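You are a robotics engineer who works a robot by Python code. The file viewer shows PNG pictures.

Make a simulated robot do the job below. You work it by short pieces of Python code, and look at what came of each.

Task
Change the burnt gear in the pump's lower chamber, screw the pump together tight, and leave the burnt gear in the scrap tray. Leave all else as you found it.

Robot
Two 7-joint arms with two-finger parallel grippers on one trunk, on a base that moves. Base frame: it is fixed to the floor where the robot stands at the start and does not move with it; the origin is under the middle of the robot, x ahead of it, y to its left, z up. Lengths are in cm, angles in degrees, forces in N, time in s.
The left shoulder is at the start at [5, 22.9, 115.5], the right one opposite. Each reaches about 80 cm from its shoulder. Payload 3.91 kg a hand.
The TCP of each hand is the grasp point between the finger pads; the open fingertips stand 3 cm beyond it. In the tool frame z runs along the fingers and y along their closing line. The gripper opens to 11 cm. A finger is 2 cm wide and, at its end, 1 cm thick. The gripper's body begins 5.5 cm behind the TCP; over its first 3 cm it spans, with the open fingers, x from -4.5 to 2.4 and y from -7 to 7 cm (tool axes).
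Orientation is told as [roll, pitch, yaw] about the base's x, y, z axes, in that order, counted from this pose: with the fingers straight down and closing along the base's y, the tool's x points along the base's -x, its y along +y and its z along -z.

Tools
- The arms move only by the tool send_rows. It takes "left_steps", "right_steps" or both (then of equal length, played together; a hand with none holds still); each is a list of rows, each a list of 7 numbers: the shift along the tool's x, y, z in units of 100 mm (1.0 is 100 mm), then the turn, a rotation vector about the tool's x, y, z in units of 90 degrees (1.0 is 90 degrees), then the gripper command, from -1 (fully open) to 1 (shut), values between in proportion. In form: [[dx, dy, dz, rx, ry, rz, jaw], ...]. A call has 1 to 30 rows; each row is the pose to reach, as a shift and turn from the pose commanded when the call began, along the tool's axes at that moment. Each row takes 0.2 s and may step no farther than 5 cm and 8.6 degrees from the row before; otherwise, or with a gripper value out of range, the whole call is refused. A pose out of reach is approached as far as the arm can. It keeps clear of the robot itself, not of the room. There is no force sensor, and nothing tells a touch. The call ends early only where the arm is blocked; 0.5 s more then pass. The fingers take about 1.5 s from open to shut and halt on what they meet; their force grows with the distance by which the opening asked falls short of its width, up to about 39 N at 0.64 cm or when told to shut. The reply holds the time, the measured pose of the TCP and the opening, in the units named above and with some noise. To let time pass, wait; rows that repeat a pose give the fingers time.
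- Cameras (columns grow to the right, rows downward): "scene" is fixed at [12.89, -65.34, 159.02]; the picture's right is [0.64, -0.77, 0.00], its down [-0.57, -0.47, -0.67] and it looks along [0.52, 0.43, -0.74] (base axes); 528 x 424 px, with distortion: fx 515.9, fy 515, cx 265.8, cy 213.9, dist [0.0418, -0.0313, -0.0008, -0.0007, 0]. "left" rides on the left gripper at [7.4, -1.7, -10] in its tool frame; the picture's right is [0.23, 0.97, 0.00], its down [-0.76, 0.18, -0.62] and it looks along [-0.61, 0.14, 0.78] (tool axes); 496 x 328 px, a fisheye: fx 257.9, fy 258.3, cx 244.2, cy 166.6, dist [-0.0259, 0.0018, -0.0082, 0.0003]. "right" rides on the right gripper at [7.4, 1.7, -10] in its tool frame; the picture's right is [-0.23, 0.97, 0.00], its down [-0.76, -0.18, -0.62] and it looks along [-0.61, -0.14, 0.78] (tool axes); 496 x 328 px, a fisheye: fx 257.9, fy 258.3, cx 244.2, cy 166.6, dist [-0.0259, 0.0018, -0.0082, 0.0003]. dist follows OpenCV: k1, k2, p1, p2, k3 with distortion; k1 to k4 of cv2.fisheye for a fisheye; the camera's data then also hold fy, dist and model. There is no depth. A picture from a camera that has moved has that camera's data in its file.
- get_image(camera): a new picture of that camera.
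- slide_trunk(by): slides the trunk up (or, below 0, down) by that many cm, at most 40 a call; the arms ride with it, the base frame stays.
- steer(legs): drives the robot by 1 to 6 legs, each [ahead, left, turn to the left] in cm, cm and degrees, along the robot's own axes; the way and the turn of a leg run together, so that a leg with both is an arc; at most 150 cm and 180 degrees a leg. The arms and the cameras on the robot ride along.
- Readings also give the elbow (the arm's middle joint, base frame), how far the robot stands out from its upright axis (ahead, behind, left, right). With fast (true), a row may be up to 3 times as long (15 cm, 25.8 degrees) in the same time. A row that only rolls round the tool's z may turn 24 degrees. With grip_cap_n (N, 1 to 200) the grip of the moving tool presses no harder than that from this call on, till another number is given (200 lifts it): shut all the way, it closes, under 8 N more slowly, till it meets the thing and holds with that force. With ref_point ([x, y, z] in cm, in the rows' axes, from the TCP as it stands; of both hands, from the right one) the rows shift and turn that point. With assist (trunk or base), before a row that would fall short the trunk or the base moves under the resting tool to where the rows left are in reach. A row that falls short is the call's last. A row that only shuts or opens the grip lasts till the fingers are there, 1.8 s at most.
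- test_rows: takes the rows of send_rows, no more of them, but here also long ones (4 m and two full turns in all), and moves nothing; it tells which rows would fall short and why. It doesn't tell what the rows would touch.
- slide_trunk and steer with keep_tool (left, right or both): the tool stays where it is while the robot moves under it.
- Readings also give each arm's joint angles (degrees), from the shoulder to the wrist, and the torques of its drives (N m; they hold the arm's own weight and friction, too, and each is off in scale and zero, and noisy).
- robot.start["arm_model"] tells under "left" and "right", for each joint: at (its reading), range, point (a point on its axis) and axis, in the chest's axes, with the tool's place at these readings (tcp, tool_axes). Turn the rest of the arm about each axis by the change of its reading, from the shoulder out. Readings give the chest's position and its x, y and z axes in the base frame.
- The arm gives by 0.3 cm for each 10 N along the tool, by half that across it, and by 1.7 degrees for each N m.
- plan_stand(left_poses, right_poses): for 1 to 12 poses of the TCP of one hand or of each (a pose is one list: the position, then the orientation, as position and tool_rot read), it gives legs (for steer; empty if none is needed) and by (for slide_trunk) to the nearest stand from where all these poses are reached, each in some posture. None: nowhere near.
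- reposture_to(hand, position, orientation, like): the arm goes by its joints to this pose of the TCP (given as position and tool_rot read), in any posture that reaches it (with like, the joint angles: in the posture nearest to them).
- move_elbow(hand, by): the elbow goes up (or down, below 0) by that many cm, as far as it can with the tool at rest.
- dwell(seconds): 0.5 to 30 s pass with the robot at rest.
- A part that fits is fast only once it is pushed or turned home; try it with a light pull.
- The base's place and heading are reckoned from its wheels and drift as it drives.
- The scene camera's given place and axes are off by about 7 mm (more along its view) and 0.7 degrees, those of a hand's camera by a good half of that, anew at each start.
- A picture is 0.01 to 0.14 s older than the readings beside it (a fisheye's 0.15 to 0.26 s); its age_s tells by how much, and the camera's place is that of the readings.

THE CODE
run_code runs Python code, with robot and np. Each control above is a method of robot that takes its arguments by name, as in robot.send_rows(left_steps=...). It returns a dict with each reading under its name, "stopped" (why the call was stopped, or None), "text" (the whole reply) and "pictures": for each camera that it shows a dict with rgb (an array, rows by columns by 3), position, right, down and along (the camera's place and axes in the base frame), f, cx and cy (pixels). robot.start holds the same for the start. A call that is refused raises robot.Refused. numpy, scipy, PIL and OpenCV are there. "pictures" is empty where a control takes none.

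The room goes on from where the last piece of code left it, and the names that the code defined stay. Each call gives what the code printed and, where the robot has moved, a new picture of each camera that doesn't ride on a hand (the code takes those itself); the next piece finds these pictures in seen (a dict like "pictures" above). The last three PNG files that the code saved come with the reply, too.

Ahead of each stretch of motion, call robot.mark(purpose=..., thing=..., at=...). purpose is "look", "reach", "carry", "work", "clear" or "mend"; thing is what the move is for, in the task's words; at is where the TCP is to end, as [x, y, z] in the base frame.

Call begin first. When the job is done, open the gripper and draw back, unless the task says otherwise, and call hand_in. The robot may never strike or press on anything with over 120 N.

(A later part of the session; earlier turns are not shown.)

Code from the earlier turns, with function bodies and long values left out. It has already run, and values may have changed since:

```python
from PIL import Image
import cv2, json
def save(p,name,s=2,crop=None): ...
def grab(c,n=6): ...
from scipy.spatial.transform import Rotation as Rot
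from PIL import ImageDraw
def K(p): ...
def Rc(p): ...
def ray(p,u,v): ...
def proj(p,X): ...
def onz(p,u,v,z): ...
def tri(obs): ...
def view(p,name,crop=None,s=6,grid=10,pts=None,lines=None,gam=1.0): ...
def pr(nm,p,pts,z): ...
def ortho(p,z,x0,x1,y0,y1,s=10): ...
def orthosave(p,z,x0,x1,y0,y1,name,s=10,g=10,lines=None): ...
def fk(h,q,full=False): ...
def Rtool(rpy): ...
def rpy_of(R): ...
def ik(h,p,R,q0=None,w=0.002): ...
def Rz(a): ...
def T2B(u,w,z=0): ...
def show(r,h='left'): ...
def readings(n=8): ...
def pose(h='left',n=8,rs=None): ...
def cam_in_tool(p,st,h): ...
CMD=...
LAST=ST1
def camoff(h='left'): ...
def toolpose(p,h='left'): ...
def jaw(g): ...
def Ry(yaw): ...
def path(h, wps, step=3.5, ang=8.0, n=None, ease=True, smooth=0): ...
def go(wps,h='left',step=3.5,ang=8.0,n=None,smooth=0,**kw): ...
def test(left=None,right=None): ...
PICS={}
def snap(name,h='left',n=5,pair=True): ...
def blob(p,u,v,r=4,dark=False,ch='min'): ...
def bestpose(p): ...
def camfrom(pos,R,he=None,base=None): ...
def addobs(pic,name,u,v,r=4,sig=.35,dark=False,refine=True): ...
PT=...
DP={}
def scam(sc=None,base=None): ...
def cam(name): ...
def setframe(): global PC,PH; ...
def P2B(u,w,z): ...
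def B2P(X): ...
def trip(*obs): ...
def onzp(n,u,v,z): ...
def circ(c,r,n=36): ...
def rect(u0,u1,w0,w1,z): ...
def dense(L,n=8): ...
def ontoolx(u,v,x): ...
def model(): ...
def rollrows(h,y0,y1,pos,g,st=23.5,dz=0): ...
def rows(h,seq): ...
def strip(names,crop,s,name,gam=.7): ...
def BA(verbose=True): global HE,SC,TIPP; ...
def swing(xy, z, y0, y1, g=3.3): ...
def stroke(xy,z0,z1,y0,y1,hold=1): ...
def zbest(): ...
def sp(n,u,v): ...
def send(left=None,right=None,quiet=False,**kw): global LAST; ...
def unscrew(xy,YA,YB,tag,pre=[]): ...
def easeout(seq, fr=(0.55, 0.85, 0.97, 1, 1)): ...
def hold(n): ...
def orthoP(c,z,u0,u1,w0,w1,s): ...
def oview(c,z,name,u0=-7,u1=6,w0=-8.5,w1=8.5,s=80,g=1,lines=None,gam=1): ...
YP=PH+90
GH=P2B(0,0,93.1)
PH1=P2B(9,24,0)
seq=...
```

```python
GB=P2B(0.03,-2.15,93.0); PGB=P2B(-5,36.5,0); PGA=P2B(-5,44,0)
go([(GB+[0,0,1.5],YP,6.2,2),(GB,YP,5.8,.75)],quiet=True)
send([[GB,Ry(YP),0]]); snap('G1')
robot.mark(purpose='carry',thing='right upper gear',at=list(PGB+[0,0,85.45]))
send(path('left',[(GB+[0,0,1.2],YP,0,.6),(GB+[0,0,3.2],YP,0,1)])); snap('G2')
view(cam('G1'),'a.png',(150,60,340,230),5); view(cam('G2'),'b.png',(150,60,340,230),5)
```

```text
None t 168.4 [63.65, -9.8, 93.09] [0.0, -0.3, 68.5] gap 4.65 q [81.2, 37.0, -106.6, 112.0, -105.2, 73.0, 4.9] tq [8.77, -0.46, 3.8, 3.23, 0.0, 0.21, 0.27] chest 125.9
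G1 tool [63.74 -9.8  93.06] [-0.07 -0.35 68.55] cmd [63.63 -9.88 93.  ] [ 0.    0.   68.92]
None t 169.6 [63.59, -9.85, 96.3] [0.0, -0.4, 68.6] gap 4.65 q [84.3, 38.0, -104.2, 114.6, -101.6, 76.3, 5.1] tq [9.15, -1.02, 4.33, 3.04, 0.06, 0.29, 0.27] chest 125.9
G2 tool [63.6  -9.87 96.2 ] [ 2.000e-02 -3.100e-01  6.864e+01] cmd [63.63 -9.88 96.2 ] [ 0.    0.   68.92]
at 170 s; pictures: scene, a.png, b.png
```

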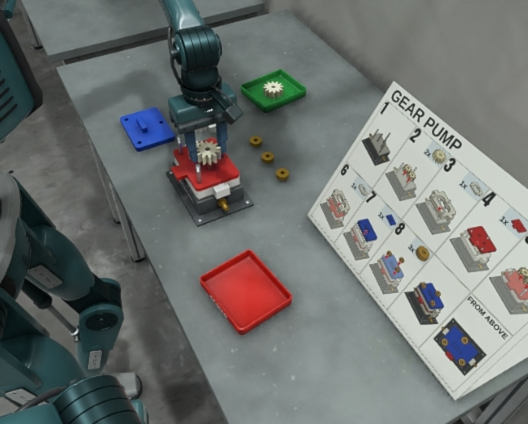

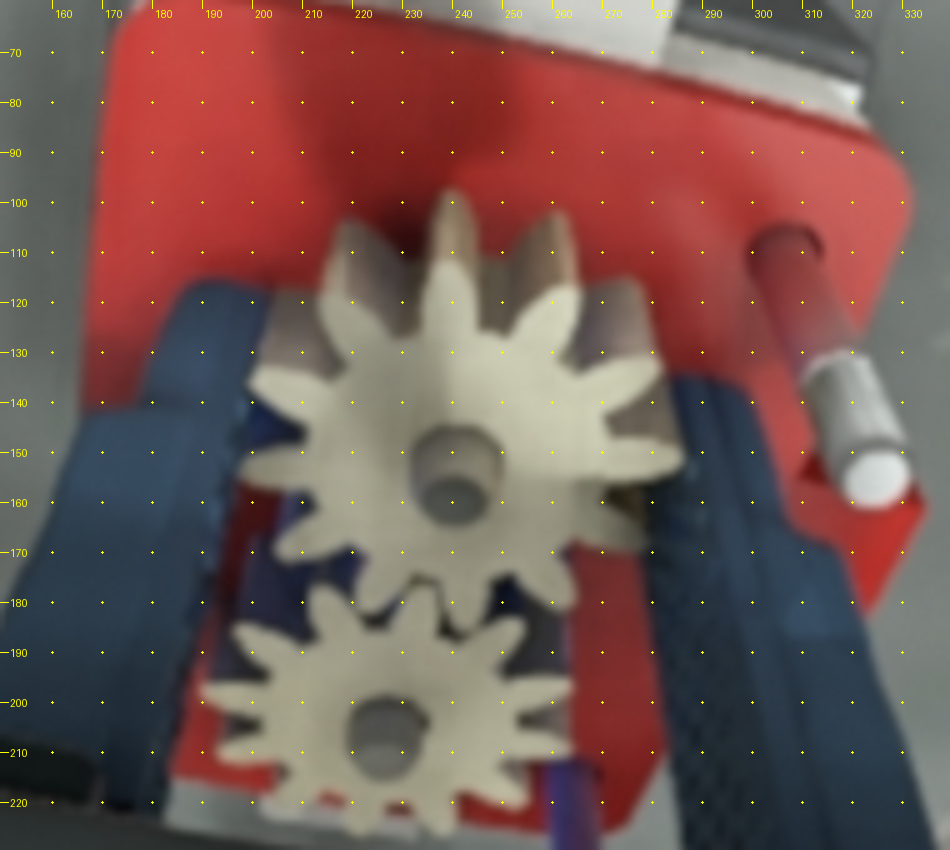

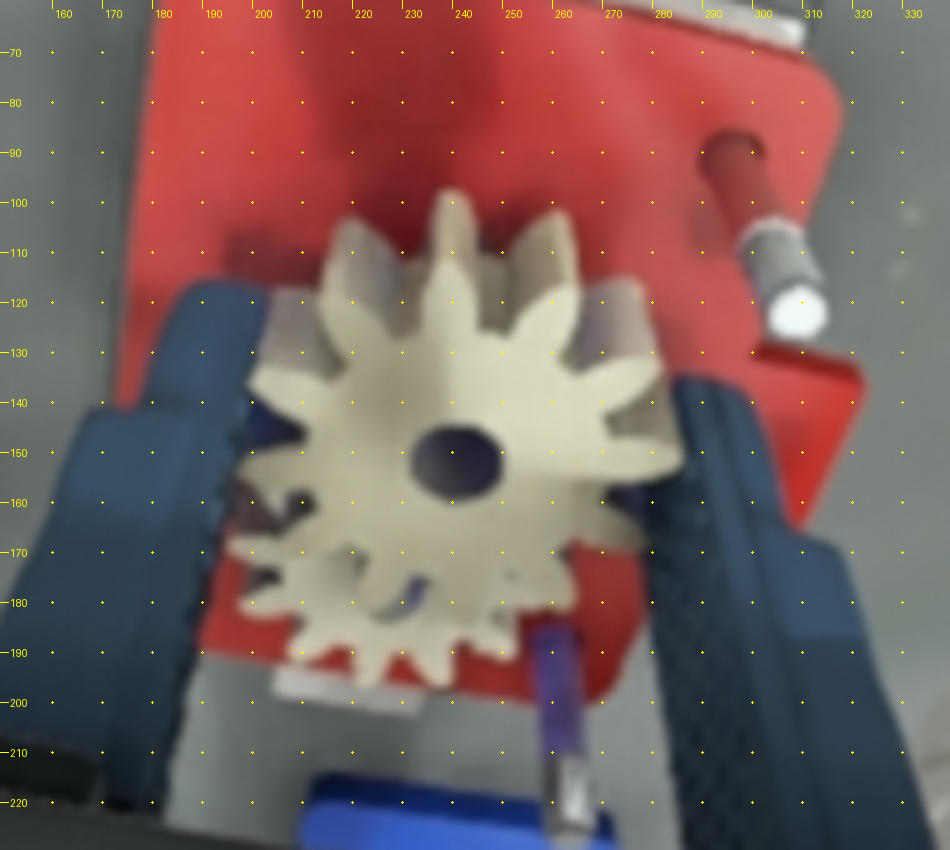

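```python
def place_path(dst,zc,yaw,zhi=99.3,wfree=16,start=None):
    c=CMD['left'][0]; d=B2P(dst); s=B2P(c); f=(wfree-s[1])/(d[1]-s[1]); mid=s+(d-s)*min(f,.9)
    return path('left',[(np.r_[c[:2],zhi],yaw,0,2),(P2B(mid[0],mid[1],zhi),yaw,0,3.5),(dst+[0,0,zc+6.5],yaw,0,3.5),(dst+[0,0,zc+1.6],yaw,0,2.5),(dst+[0,0,zc+.5],yaw,0,.6),(dst+[0,0,zc],yaw,0,.26)],smooth=2)
seq=place_path(PGB,85.45,YP); test(seq); send(seq)
GA=P2B(0.03,2.08,93.0); YA_=YP+15
robot.mark(purpose='reach',thing='left upper gear',at=list(GA))
send([[CMD['left'][0],Ry(YP),6.2]]); snap('G3')
seq=path('left',[(PGB+[0,0,88.5],YP,6.2,2.5),(PGB+[0,0,93],YP,6.2),(P2B(-2,15,100),YP+10,6.2),(GA+[0,0,6.7],YA_,6.2),(GA+[0,0,5],YA_,6.2,1.7)],smooth=2)
send(easeout(seq)); snap('G4')
view(cam('G3'),'a.png',(150,60,340,230),4); view(cam('G4'),'b.png',(120,10,360,220),5,pts=[PT[k] for k in PT]); oview('G4',91.4,'c.png')
```

```text
every row is in reach
None t 173.8 [73.13, 28.07, 85.49] [-0.1, -0.2, 68.6] gap 4.65 q [76.8, 98.7, -124.1, 112.0, -110.0, 46.2, -52.5] tq [2.03, 2.46, 2.61, 2.77, 0.07, 0.05, 0.25] chest 126.26
None t 174.3 [73.13, 28.06, 85.49] [-0.1, -0.2, 68.6] gap 6.24 q [76.8, 98.6, -124.1, 112.0, -110.0, 46.2, -52.5] tq [2.04, 2.28, 3.07, 2.55, 0.08, 0.25, 0.18] chest 126.26
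G3 tool [73.14 28.06 85.52] [-0.12 -0.28 68.48] cmd [72.83 27.99 85.45] [ 0.    0.   68.92]
None t 178.0 [65.04, -5.76, 98.0] [-0.1, 0.0, 83.4] gap 6.24 q [83.1, 47.6, -100.3, 120.8, -102.1, 79.4, 16.2] tq [8.49, 0.76, 4.52, 3.05, 0.15, 0.29, 0.18] chest 125.94
G4 tool [65.09 -5.83 98.13] [-3.000e-02 -2.000e-02  8.357e+01] cmd [65.15 -5.94 98.  ] [ 0.    0.   83.92]
at 178 s; pictures: scene, a.png, b.png, c.png
```

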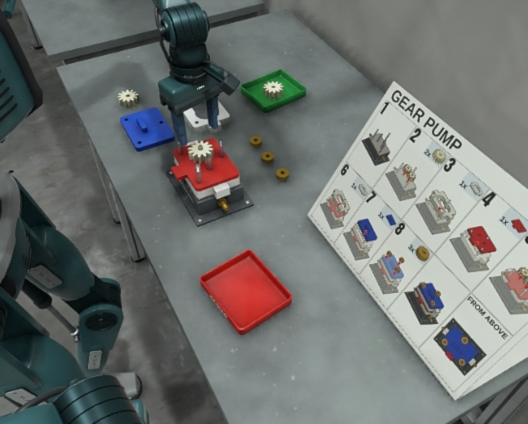

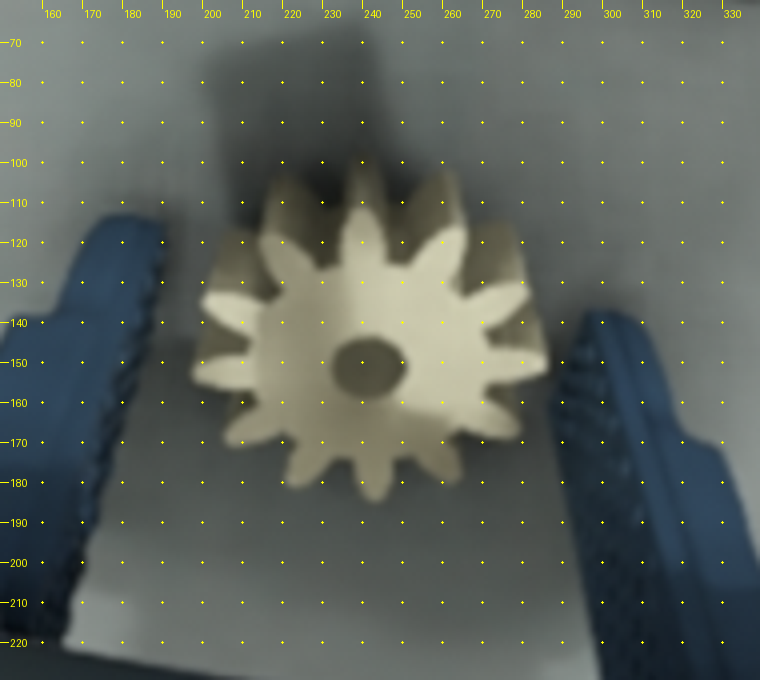

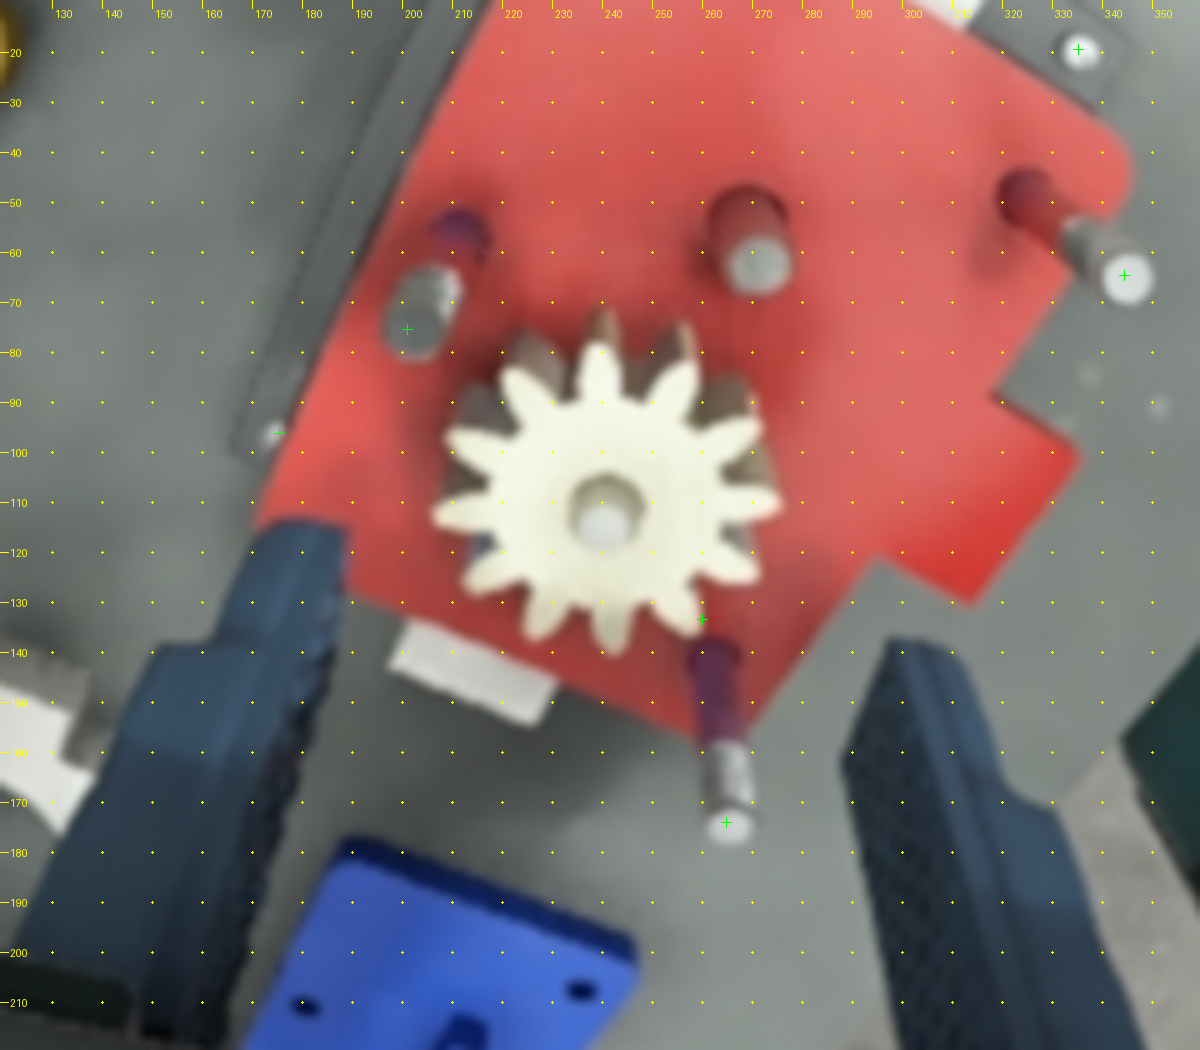

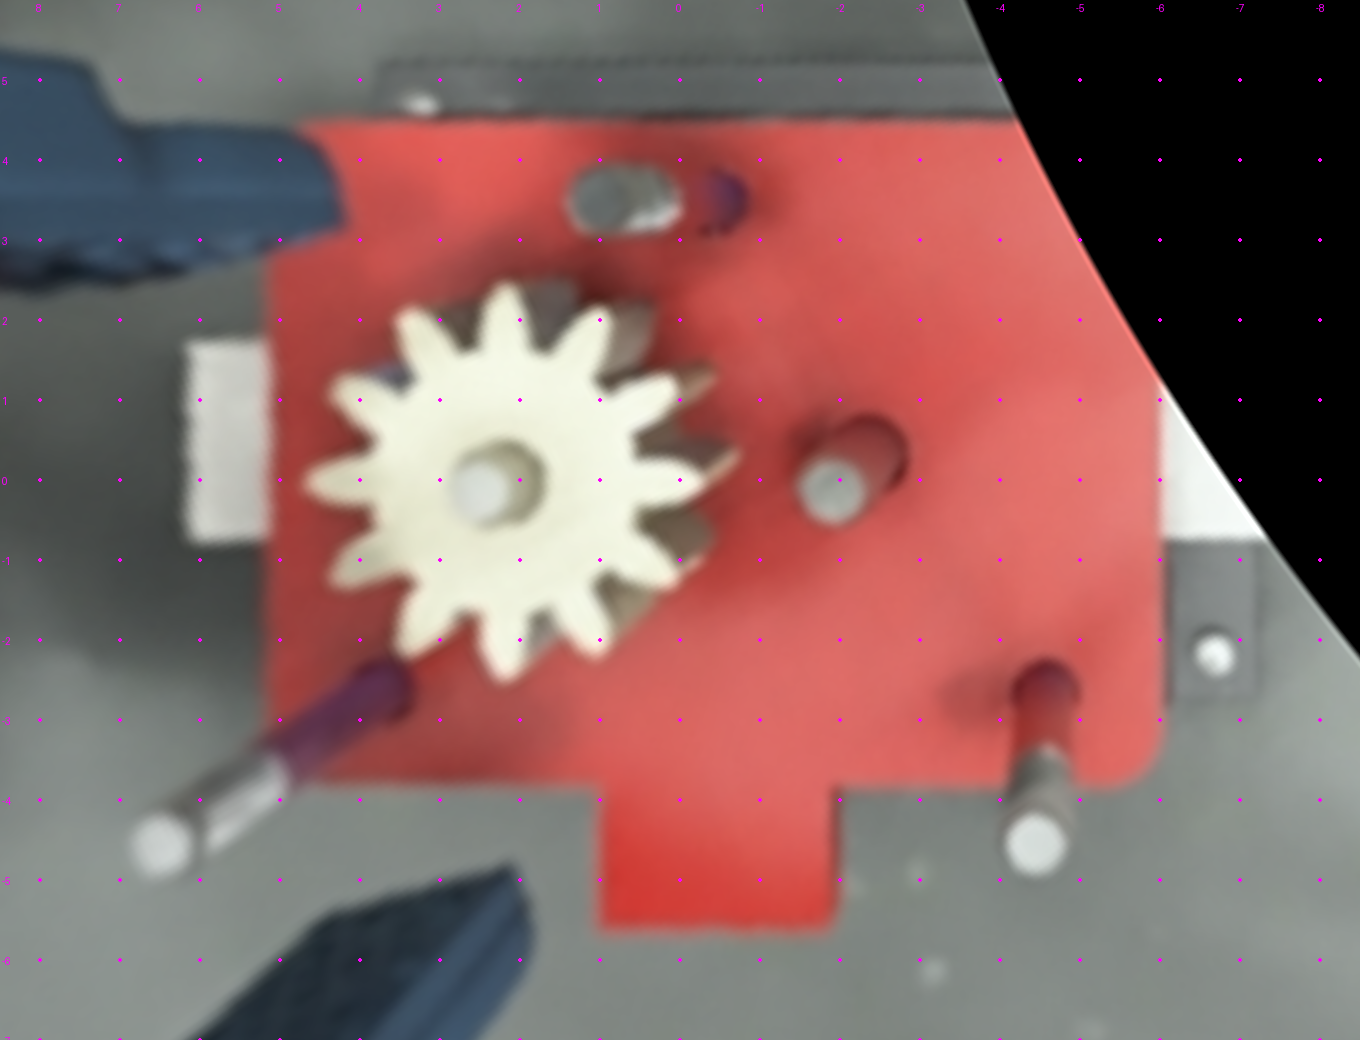

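```python
go([(GA+[0,0,1.5],YA_,6.2,2),(GA,YA_,5.8,.75)],quiet=True)
send([[GA,Ry(YA_),0]]); snap('G5')
robot.mark(purpose='carry',thing='left upper gear',at=list(PGA+[0,0,85.45]))
send(path('left',[(GA+[0,0,1.2],YA_,0,.6),(GA+[0,0,3.2],YA_,0,1)]),quiet=True); snap('G6')
assert 4.3<LAST['left_finger_gap']<5
seq=place_path(PGA,85.45,YA_); send(seq)
GT=P2B(-5.8,0,91.3)
robot.mark(purpose='reach',thing='red plate',at=list(GT))
send([[CMD['left'][0],Ry(YA_),6.2]]); snap('G7')
seq=path('left',[(PGA+[0,0,88.5],YA_,6.2,2.5),(PGA+[0,0,93],YA_-8,6.2),(P2B(-5,15,99.5),PH+30,5.5),(GT+[0,0,8],PH,5),(GT+[0,0,6.5],PH,5,1.5)],smooth=2)
test(seq); send(easeout(seq)); snap('P0')
view(cam('G7'),'a.png',(150,60,340,230),4); view(cam('P0'),'b.png',(100,40,380,250),5,pts=[PT[k] for k in PT]); oview('P0',89.45,'c.png',u0=-8)
```

```text
None t 180.2 [65.21, -5.92, 93.1] [0.0, -0.1, 83.4] gap 4.66 q [78.1, 45.7, -104.2, 116.6, -108.2, 74.0, 16.0] tq [8.25, 0.21, 4.14, 3.59, 0.05, 0.11, 0.2] chest 126.13
G5 tool [65.31 -5.91 93.06] [-1.000e-02 -8.000e-02  8.338e+01] cmd [65.15 -5.94 93.  ] [ 0.    0.   83.92]
G6 tool [65.08 -5.92 96.04] [-7.000e-02 -3.000e-02  8.342e+01] cmd [65.15 -5.94 96.2 ] [ 0.    0.   83.92]
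None t 185.9 [75.97, 35.04, 85.5] [0.0, -0.1, 83.4] gap 4.66 q [74.8, 102.8, -122.0, 101.1, -97.1, 43.6, -58.1] tq [1.61, 3.56, 2.84, 1.86, 0.04, 0.14, 0.18] chest 126.06
None t 186.4 [75.96, 35.05, 85.51] [0.0, -0.1, 83.4] gap 6.26 q [74.8, 102.8, -122.0, 101.1, -97.1, 43.6, -58.1] tq [1.59, 2.97, 2.63, 1.46, 0.12, 0.15, 0.23] chest 126.06
G7 tool [75.94 35.14 85.42] [-3.000e-02 -1.400e-01  8.344e+01] cmd [75.53 34.99 85.45] [ 0.    0.   83.92]
every row is in reach
None t 190.7 [58.96, -5.52, 97.79] [0.1, -0.3, -21.3] gap 4.99 q [81.5, 42.4, -101.1, 128.7, -105.8, 81.2, -75.2] tq [7.54, 0.39, 3.51, 3.74, 0.05, 0.16, 0.28] chest 126.03
P0 tool [58.99 -5.59 97.8 ] [  0.16  -0.17 -21.32] cmd [58.96 -5.78 97.8 ] [  0.     0.   -21.08]
at 191 s; pictures: scene, a.png, b.png, c.png
```

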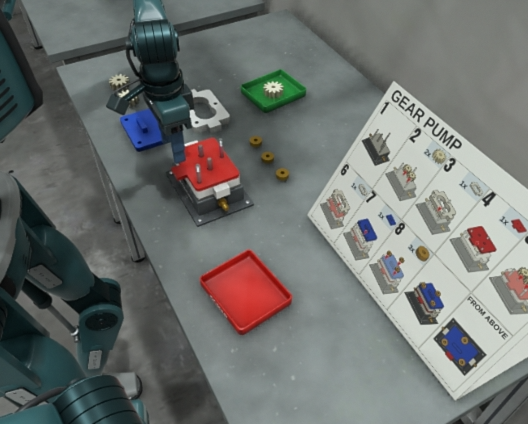

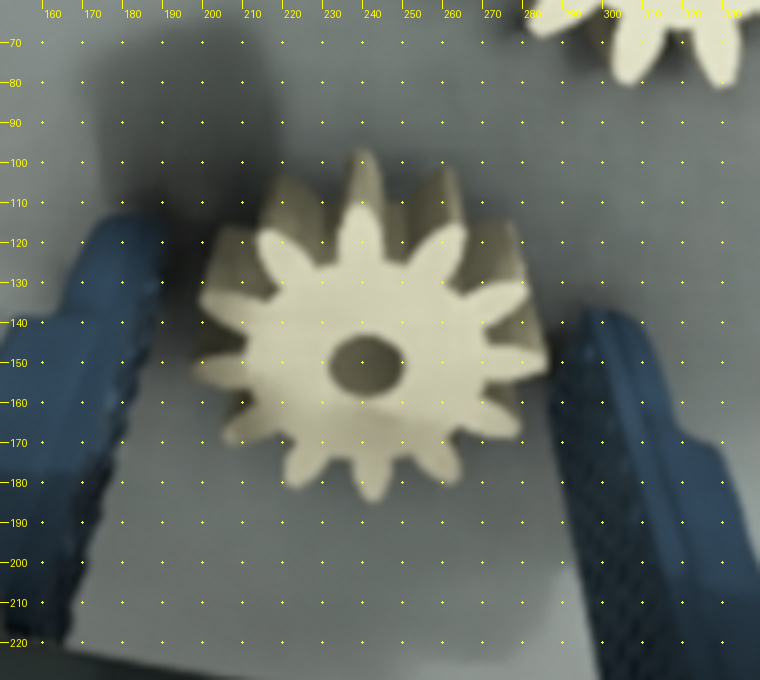

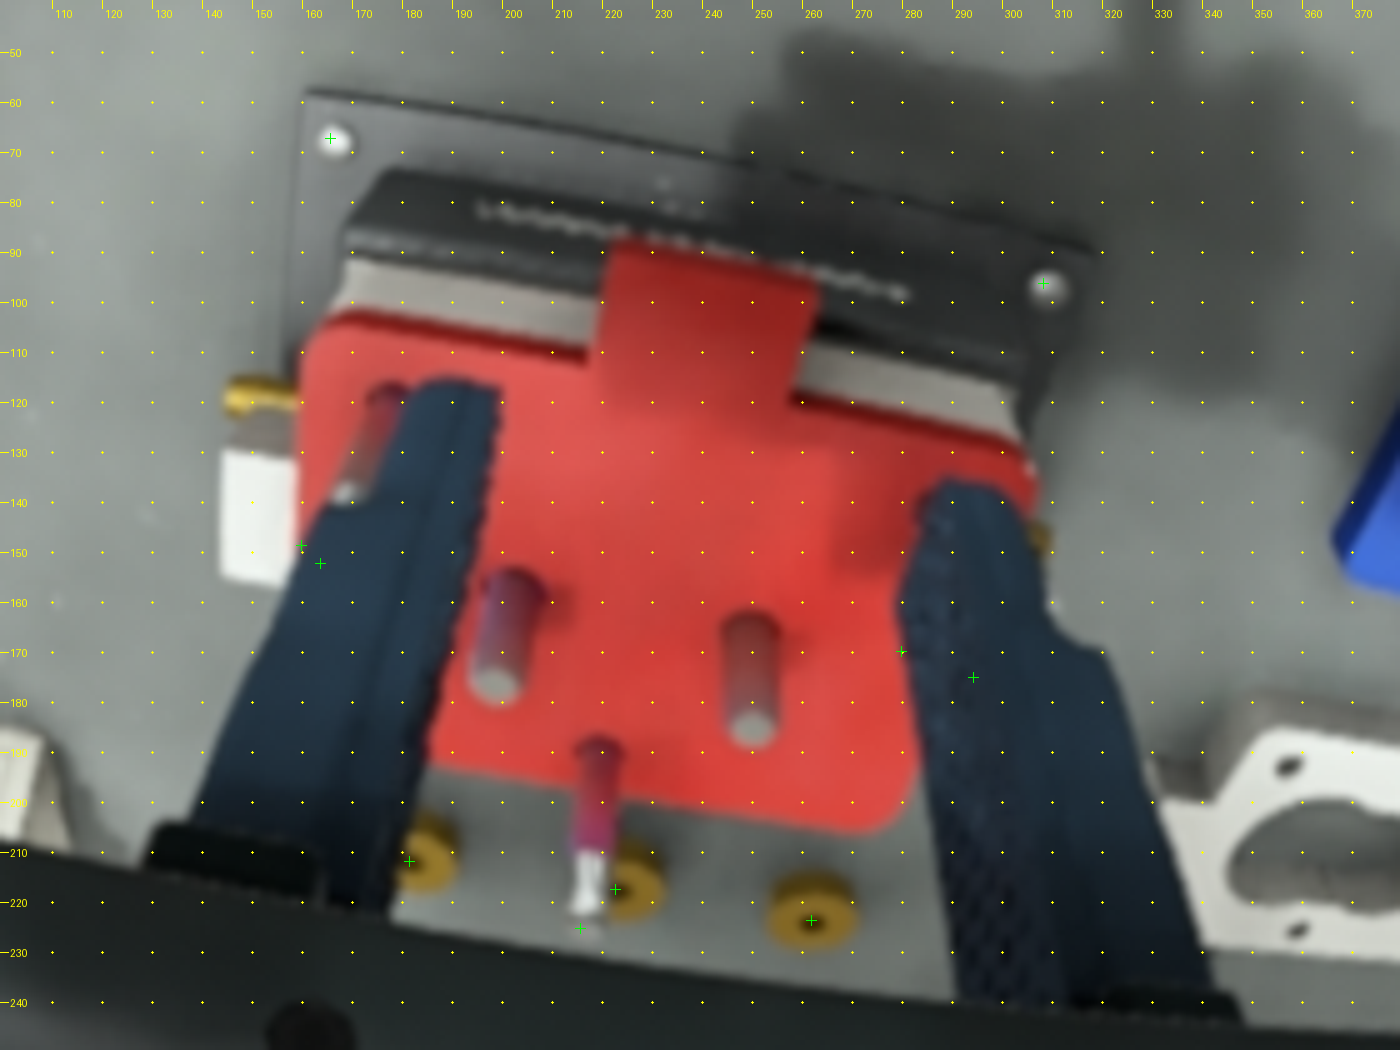

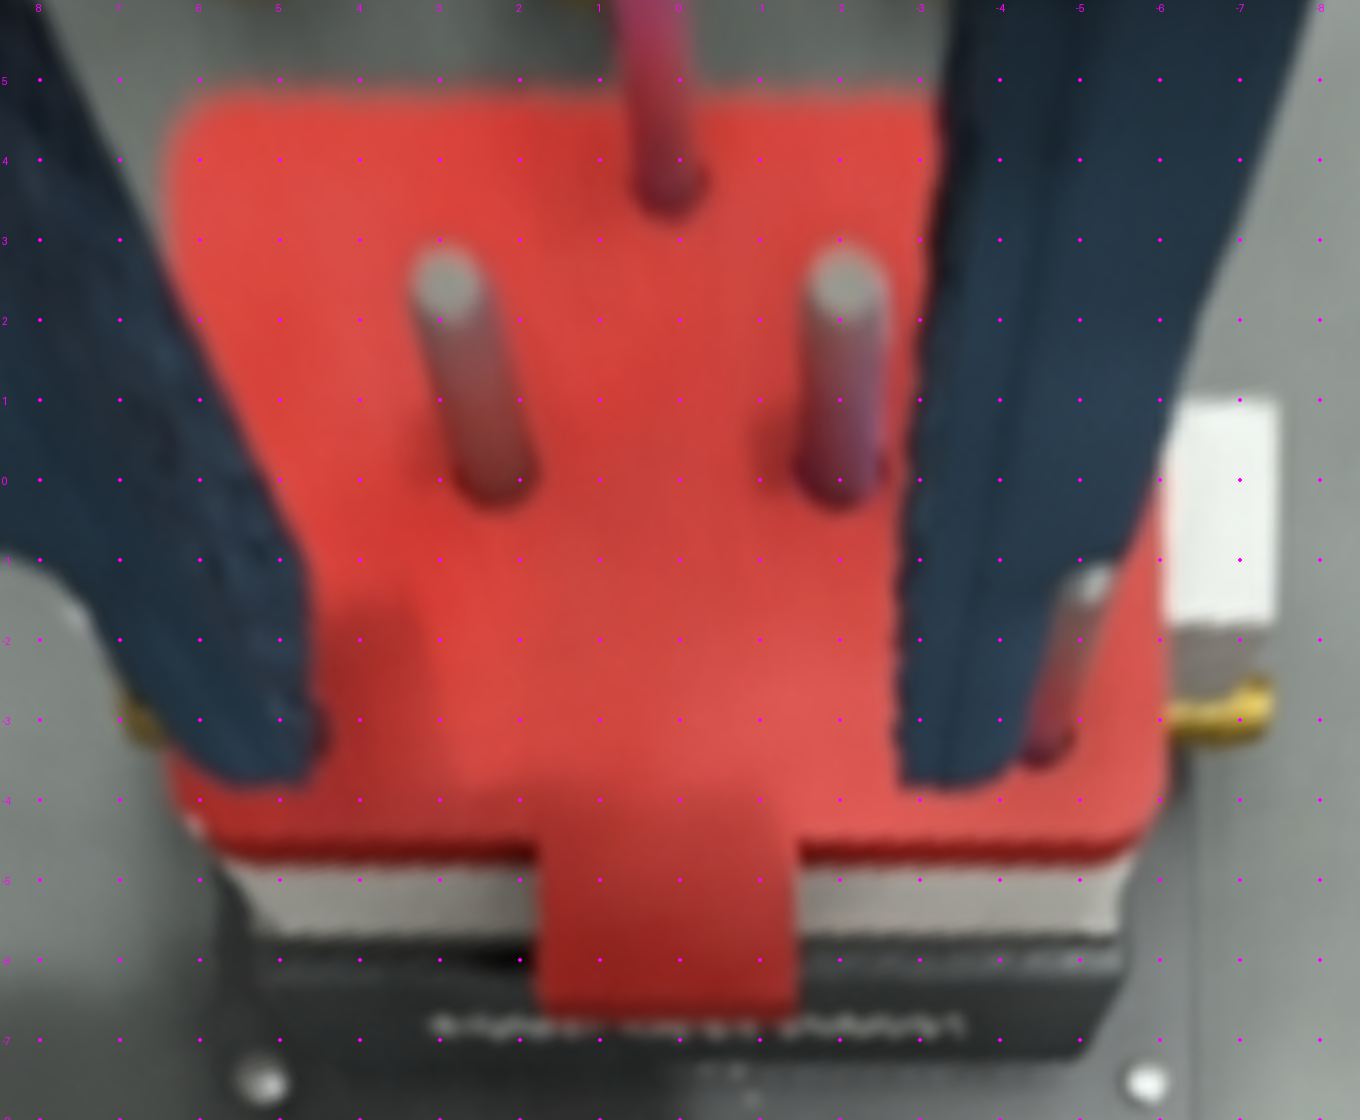

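```python
PT['A']=P2B(0,2.12,92); PT['B']=P2B(0,-2.11,92)
addobs('P0','s1',166.3,67.7,4.5); addobs('P0','s2',309,97,4.5,sig=.5); addobs('P0','B',198.8,176.8,refine=False); addobs('P0','A',249.9,185.3,refine=False); addobs('P0','nL',262.2,223.7,3.5,dark=True,sig=.5)
addobs('G4','B',271.3,62.6,refine=False); addobs('G4','A',240.3,114.8,refine=False); addobs('G4','R',345.2,65.3,6); addobs('G4','L',265.5,175,refine=False); addobs('G4','s1',335.7,19.8,5); addobs('G4','F',201.8,76.2,refine=False,sig=.6)
addobs('G0','R',303.7,104.7,6); addobs('G0','B',241.2,114.3,refine=False,sig=.5); addobs('G0','s1',307.3,34.8,5); addobs('G0','s3',201.3,11.3,5); addobs('G0','L',263.3,207.5,refine=False,sig=.6)
addobs('G1','B',240.3,159.7,refine=False); addobs('G1','A',226.3,211.7,refine=False,sig=.5); addobs('G1','R',325,155.5,7)
addobs('H0','B',246.8,85.4,refine=False); addobs('H0','A',234.6,137.3,refine=False,sig=.5)
addobs('H1','B',249.3,123.3,refine=False); addobs('H1','R',343.7,111.8,8); addobs('H1','F',167,168.7,refine=False,sig=.5); addobs('H1','s1',329,22.3,6)
BA(); YP=PH+90
print(trip(('P0',222,89.5),('G4',335.7,100.7),('G0',318,123),('S0',177.5,177.7)))
print(trip(('P0',263.7,97.5),('G4',314,131),('S0',170.8,167.2)))
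print(trip(('P0',217.5,109.5),('G4',317.5,89),('G0',297,117)))
print(trip(('P0',258,118),('G4',295,120.5),('G0',284,149.5)))
```

```text
L1 {'F': [-0.1, -0.0], 's3': [0.2, 0.0], 'G': [-0.1, 0.0]} [ 0.02 -0.1  -0.01 -0.   -0.   -0.24]
L2 {'R': [0.1, -0.2], 'F': [0.1, 0.0], 'L': [0.0, 0.0], 's1': [-0.1, 0.0], 's3': [-0.0, -0.0], 's2': [-0.1, 0.1]} [-0.12  0.08  0.    0.   -0.    0.06]
L3 {'R': [-0.0, 0.1], 'F': [0.0, -0.0], 'L': [0.0, 0.0], 's1': [0.1, -0.0], 's3': [-0.0, 0.0], 'G': [-0.1, -0.0]} [ 0.    0.05  0.03  0.   -0.   -0.56]
S0 {'s1': [0.0, 0.1], 's2': [0.1, 0.1], 's3': [-0.2, -0.1], 'R': [-0.1, 0.1], 'L': [0.1, -0.1], 'F': [0.1, -0.1], 'G': [-0.2, 0.0]} 
L4 {'R': [0.0, -0.1], 'F': [-0.1, 0.0], 's1': [0.2, 0.0]} [ 0.    0.02 -0.03  0.   -0.01  2.18]
L5 {'R': [0.3, 0.1], 's1': [0.1, -0.0], 'F': [-0.2, -0.1]} [ 0.07 -0.01 -0.04  0.   -0.    0.01]
L6 {'s1': [-0.1, 0.0], 's3': [0.0, 0.1], 'F': [0.0, -0.4]} [ 0.01  0.   -0.02  0.01 -0.   -1.18]
L7 {'F': [0.1, -0.0], 'R': [-0.6, -0.1]} [-0.01  0.06  0.    0.   -0.   -3.14]
T0 {'L': [-0.2, 0.0], 's2': [-0.1, -0.0], 's4': [0.2, -0.0], 'G': [0.1, -0.1], 'nF': [0.0, 0.2]} [-0.09 -0.02  0.34 -0.   -0.01  2.26]
F0 {'L': [0.1, -0.1], 'F': [-0.0, 0.1], 'R': [0.1, 0.3], 's4': [-0.1, 0.1], 'nR': [-0.0, 0.0]} [ 0.   -0.07  0.13 -0.01  0.01 -0.19]
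F1 {'F': [-0.0, -0.0], 'nR': [-0.0, 0.0]} [-0.03  0.01 -0.04 -0.    0.   -0.4 ]
N1 {'s3': [0.1, -0.1], 's4': [0.0, 0.0]} [ 0.   -0.05 -0.09 -0.   -0.    0.16]
N2 {'nR': [0.0, 0.1]} [-0.02 -0.    0.01 -0.    0.   -0.  ]
N3 {'nF': [0.1, -0.0], 'nR': [-0.2, -0.2]} [ 0.02 -0.01 -0.03  0.   -0.    0.  ]
C0 {'R': [-0.0, -0.0], 'F': [-0.0, 0.1], 'L': [0.2, 0.2], 's1': [0.1, 0.0], 'nR': [-0.1, -0.1], 'nF': [-0.1, -0.1], 'nL': [-0.1, 0.1]} [ 0.01  0.02  0.06  0.   -0.01 -0.  ]
N4 {'nL': [0.1, -0.0], 'nF': [-0.2, 0.1]} [-0.02  0.04 -0.01  0.    0.   -0.01]
H0 {'R': [-0.1, 0.0], 'F': [0.0, 0.0], 'L': [-0.2, 0.3], 's1': [0.0, -0.0], 'B': [0.3, -0.1], 'A': [-0.0, -0.1]} [-0.04  0.    0.01  0.    0.01 -0.01]
P0 {'s1': [-0.1, -0.1], 's2': [0.1, 0.1], 'B': [-0.0, 0.0], 'A': [-0.1, -0.0], 'nL': [0.2, -0.3]} [-0.03 -0.04 -0.01 -0.    0.02 -0.  ]
G4 {'B': [-0.1, -0.0], 'A': [-0.1, 0.1], 'R': [0.1, 0.1], 'L': [-0.0, -0.3], 's1': [-0.1, 0.1], 'F': [0.1, -0.2]} [ 0.04 -0.01 -0.02 -0.   -0.01 -0.01]
G0 {'R': [0.0, 0.1], 'B': [-0.3, 0.2], 's1': [0.1, -0.0], 's3': [0.0, -0.2], 'L': [0.1, 0.0]} [-0.01  0.02  0.04 -0.01  0.01 -0.02]
G1 {'B': [0.0, -0.1], 'A': [0.2, -0.1], 'R': [-0.1, 0.1]} [ 0.01 -0.02 -0.04 -0.    0.    0.  ]
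H1 {'B': [-0.0, 0.2], 'R': [0.1, -0.3], 'F': [-0.5, 0.4], 's1': [0.1, 0.0]} [ 0.05 -0.04  0.07  0.   -0.    0.02]
cost 31.23421214873295 HE [ 0.6   0.05  0.18 -0.07 -0.15 -0.06] [0.04 0.03 0.08 0.09 0.09 0.09] SC [ 1.68 -0.02 -0.36  0.53  0.1   0.83] tip [0.94 2.99 0.09]
[64.37 -7.85  0.  ] -21.02
F [67.72 -9.08 93.94] [0.02 0.02 0.07] [3.570e+00 6.000e-02 9.394e+01]
R [ 59.72 -10.93  93.96] [0.02 0.02 0.07] [-3.24 -4.55 93.96]
L [63.03 -2.34 93.93] [0.02 0.03 0.08] [-3.23  4.66 93.93]
s1 [ 56.8  -13.09  82.57] [0.03 0.03 0.09] [-5.19 -7.6  82.57]
s2 [62.26  1.1  82.56] [0.04 0.05 0.13] [-5.18  7.6  82.56]
s3 [ 66.48 -16.8   82.62] [0.04 0.03 0.12] [ 5.18 -7.6  82.62]
G [98.81  3.59 84.08] [0.3  0.15 0.24] [28.04 23.03 84.08]
s4 [71.97 -2.59 82.53] [0.05 0.04 0.13] [ 5.21  7.63 82.53]
nR [ 77.1  -17.12  83.43] [0.04 0.03 0.08] [15.21 -4.09 83.43]
nF [ 79.05 -11.36  83.43] [0.04 0.03 0.09] [14.96  1.99 83.43]
nL [81.34 -5.87 83.44] [0.04 0.04 0.09] [15.13  7.94 83.44]
A [65.22 -5.84 92.04] [0.03 0.03 0.08] [8.000e-02 2.180e+00 9.204e+01]
B [63.72 -9.8  92.05] [0.02 0.03 0.08] [ 9.000e-02 -2.050e+00  9.205e+01]
(array([-6.53, -1.54, 89.51]), [[-0.6, 0.5], [-0.3, -0.2], [-0.3, -0.1], [-0.5, 0.0]])
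(array([-6.58,  1.69, 89.56]), [[-0.3, 0.8], [-0.2, -0.1], [-0.4, 0.2]])
(array([-4.73, -1.52, 89.3 ]), [[0.1, 0.2], [-0.2, -0.2], [0.4, -0.0]])
(array([-4.68,  1.78, 89.33]), [[0.1, 0.4], [-0.6, 0.1], [0.8, -0.4]])
at 191 s; pictures: none, as the robot has not moved
```

```python
def actual(name):
    p=PICS[name]; a,R=bestpose(p); d=DP.get(name,np.zeros(6)); return a+d[:3],Rot.from_rotvec(np.radians(d[3:])).as_matrix()@R
off=actual('P0')[0]-CMD['left'][0]; print(off)
GT=P2B(-5.85,0.07,91.3)-off*[1,1,0]; YT=PH+0.2
go([(GT+[0,0,4],YT,5,2.5),(GT+[0,0,1],YT,4.6,1.5),(GT,YT,4.2,.5)],quiet=True)
send([[GT,Ry(YT),0]]); snap('P1')
view(cam('P1'),'a.png',(100,60,400,260),4)
robot.mark(purpose='carry',thing='red plate',at=list(P2B(3.15,24,86.3)))
send(path('left',[(GT+[0,0,1.5],YT,0,.5)])+[[GT+[0,0,1.5],Ry(YT),0]]*2); snap('P2'); PICS['S5']=grab('scene')
view(cam('P2'),'b.png',(100,60,400,260),4); view(cam('S5'),'c.png',(155,110,265,230),8)
```

```text
[-0.05131196  0.19392322 -0.00024598]
None t 193.2 [58.91, -5.68, 91.37] [0.2, -0.3, -21.3] gap 3.14 q [74.1, 40.4, -105.9, 122.9, -115.2, 75.7, -75.8] tq [7.68, 0.68, 3.08, 4.74, 0.04, 0.21, 0.26] chest 126.03
P1 tool [58.9  -5.79 91.31] [  0.2   -0.06 -21.26] cmd [58.99 -5.88 91.3 ] [  0.     0.   -20.82]
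None t 194.4 [59.07, -5.74, 92.8] [0.0, -0.3, -21.1] gap 3.13 q [75.6, 41.0, -104.6, 124.3, -113.3, 77.0, -75.6] tq [7.98, 0.9, 4.02, 4.87, -0.01, 0.11, 0.16] chest 126.03
P2 tool [59.11 -5.87 92.75] [ -0.07  -0.32 -21.18] cmd [58.99 -5.88 92.8 ] [  0.     0.   -20.82]
at 194 s; pictures: scene, a.png, b.png, c.png
```

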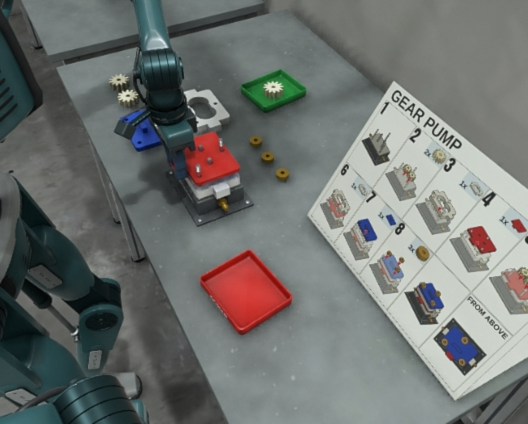

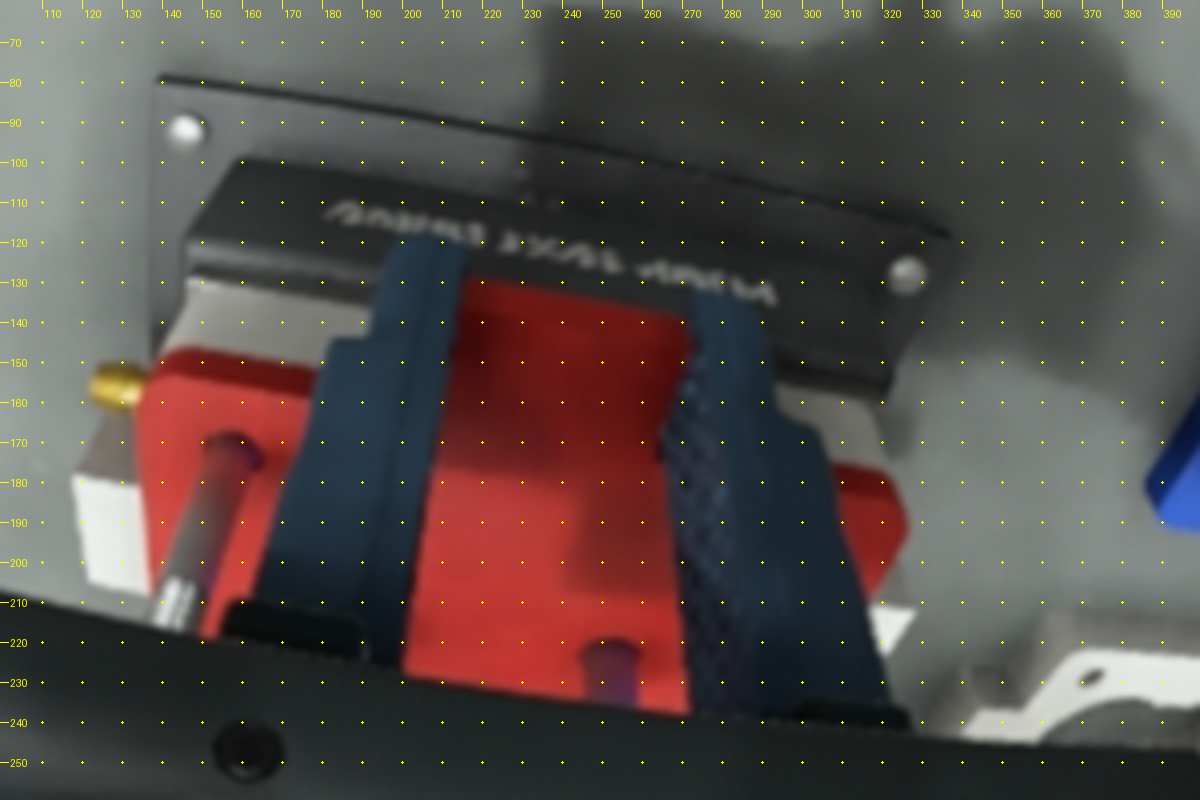

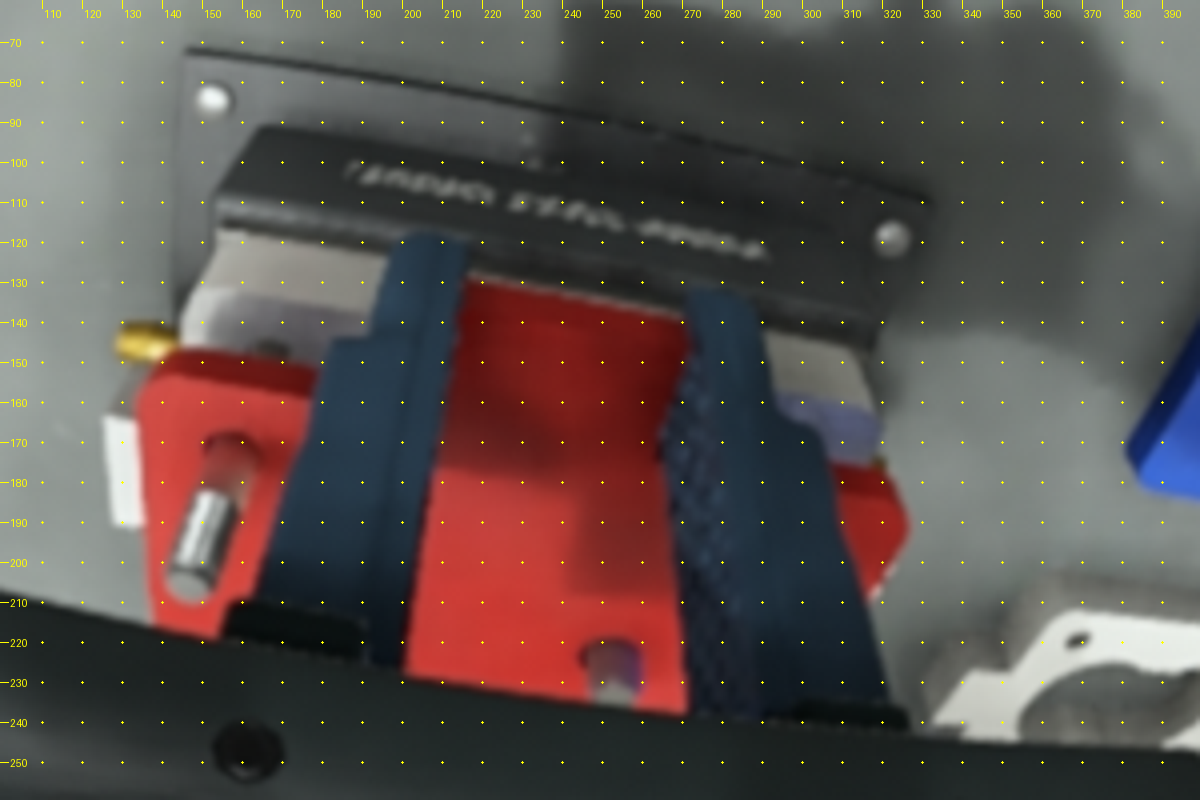

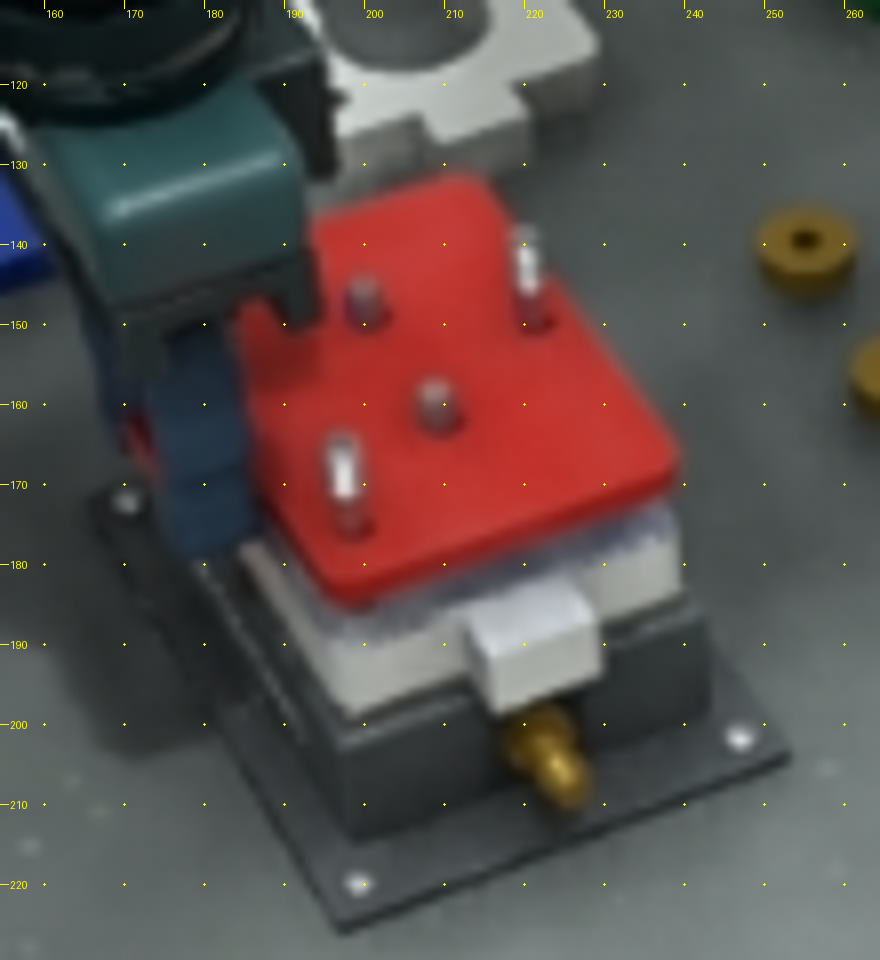

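```python
PRP=P2B(2.85,23.9,0)
send(path('left',[(GT+[0,0,6.2],YT,0,.8)])); snap('P3')
seq=place_path(PRP,86.3,YT,zhi=98.3,wfree=17); test(seq); send(seq); snap('P4'); PICS['S6']=grab('scene')
view(cam('P3'),'a.png',(100,60,400,260),4); view(cam('P4'),'b.png',(100,60,400,260),4); view(cam('S6'),'c.png',(100,60,280,230),6)
```

```text
None t 196.0 [59.06, -5.86, 97.54] [0.1, -0.2, -21.2] gap 3.13 q [80.5, 42.4, -100.4, 128.1, -106.3, 81.4, -75.5] tq [7.75, -0.01, 3.75, 3.14, 0.08, 0.18, 0.18] chest 126.03
P3 tool [59.09 -5.72 97.61] [ 1.000e-02 -2.100e-01 -2.115e+01] cmd [58.99 -5.88 97.5 ] [  0.     0.   -20.82]
every row is in reach
None t 199.3 [75.76, 13.52, 86.37] [0.1, -0.3, -21.2] gap 3.13 q [74.6, 76.8, -113.5, 110.2, -109.5, 55.7, -122.9] tq [5.15, 2.62, 3.52, 4.24, 0.0, 0.01, 0.15] chest 125.84
P4 tool [75.78 13.38 86.42] [ 1.000e-02 -2.400e-01 -2.114e+01] cmd [75.6  13.44 86.3 ] [  0.     0.   -20.82]
at 199 s; pictures: scene, a.png, b.png, c.png
```

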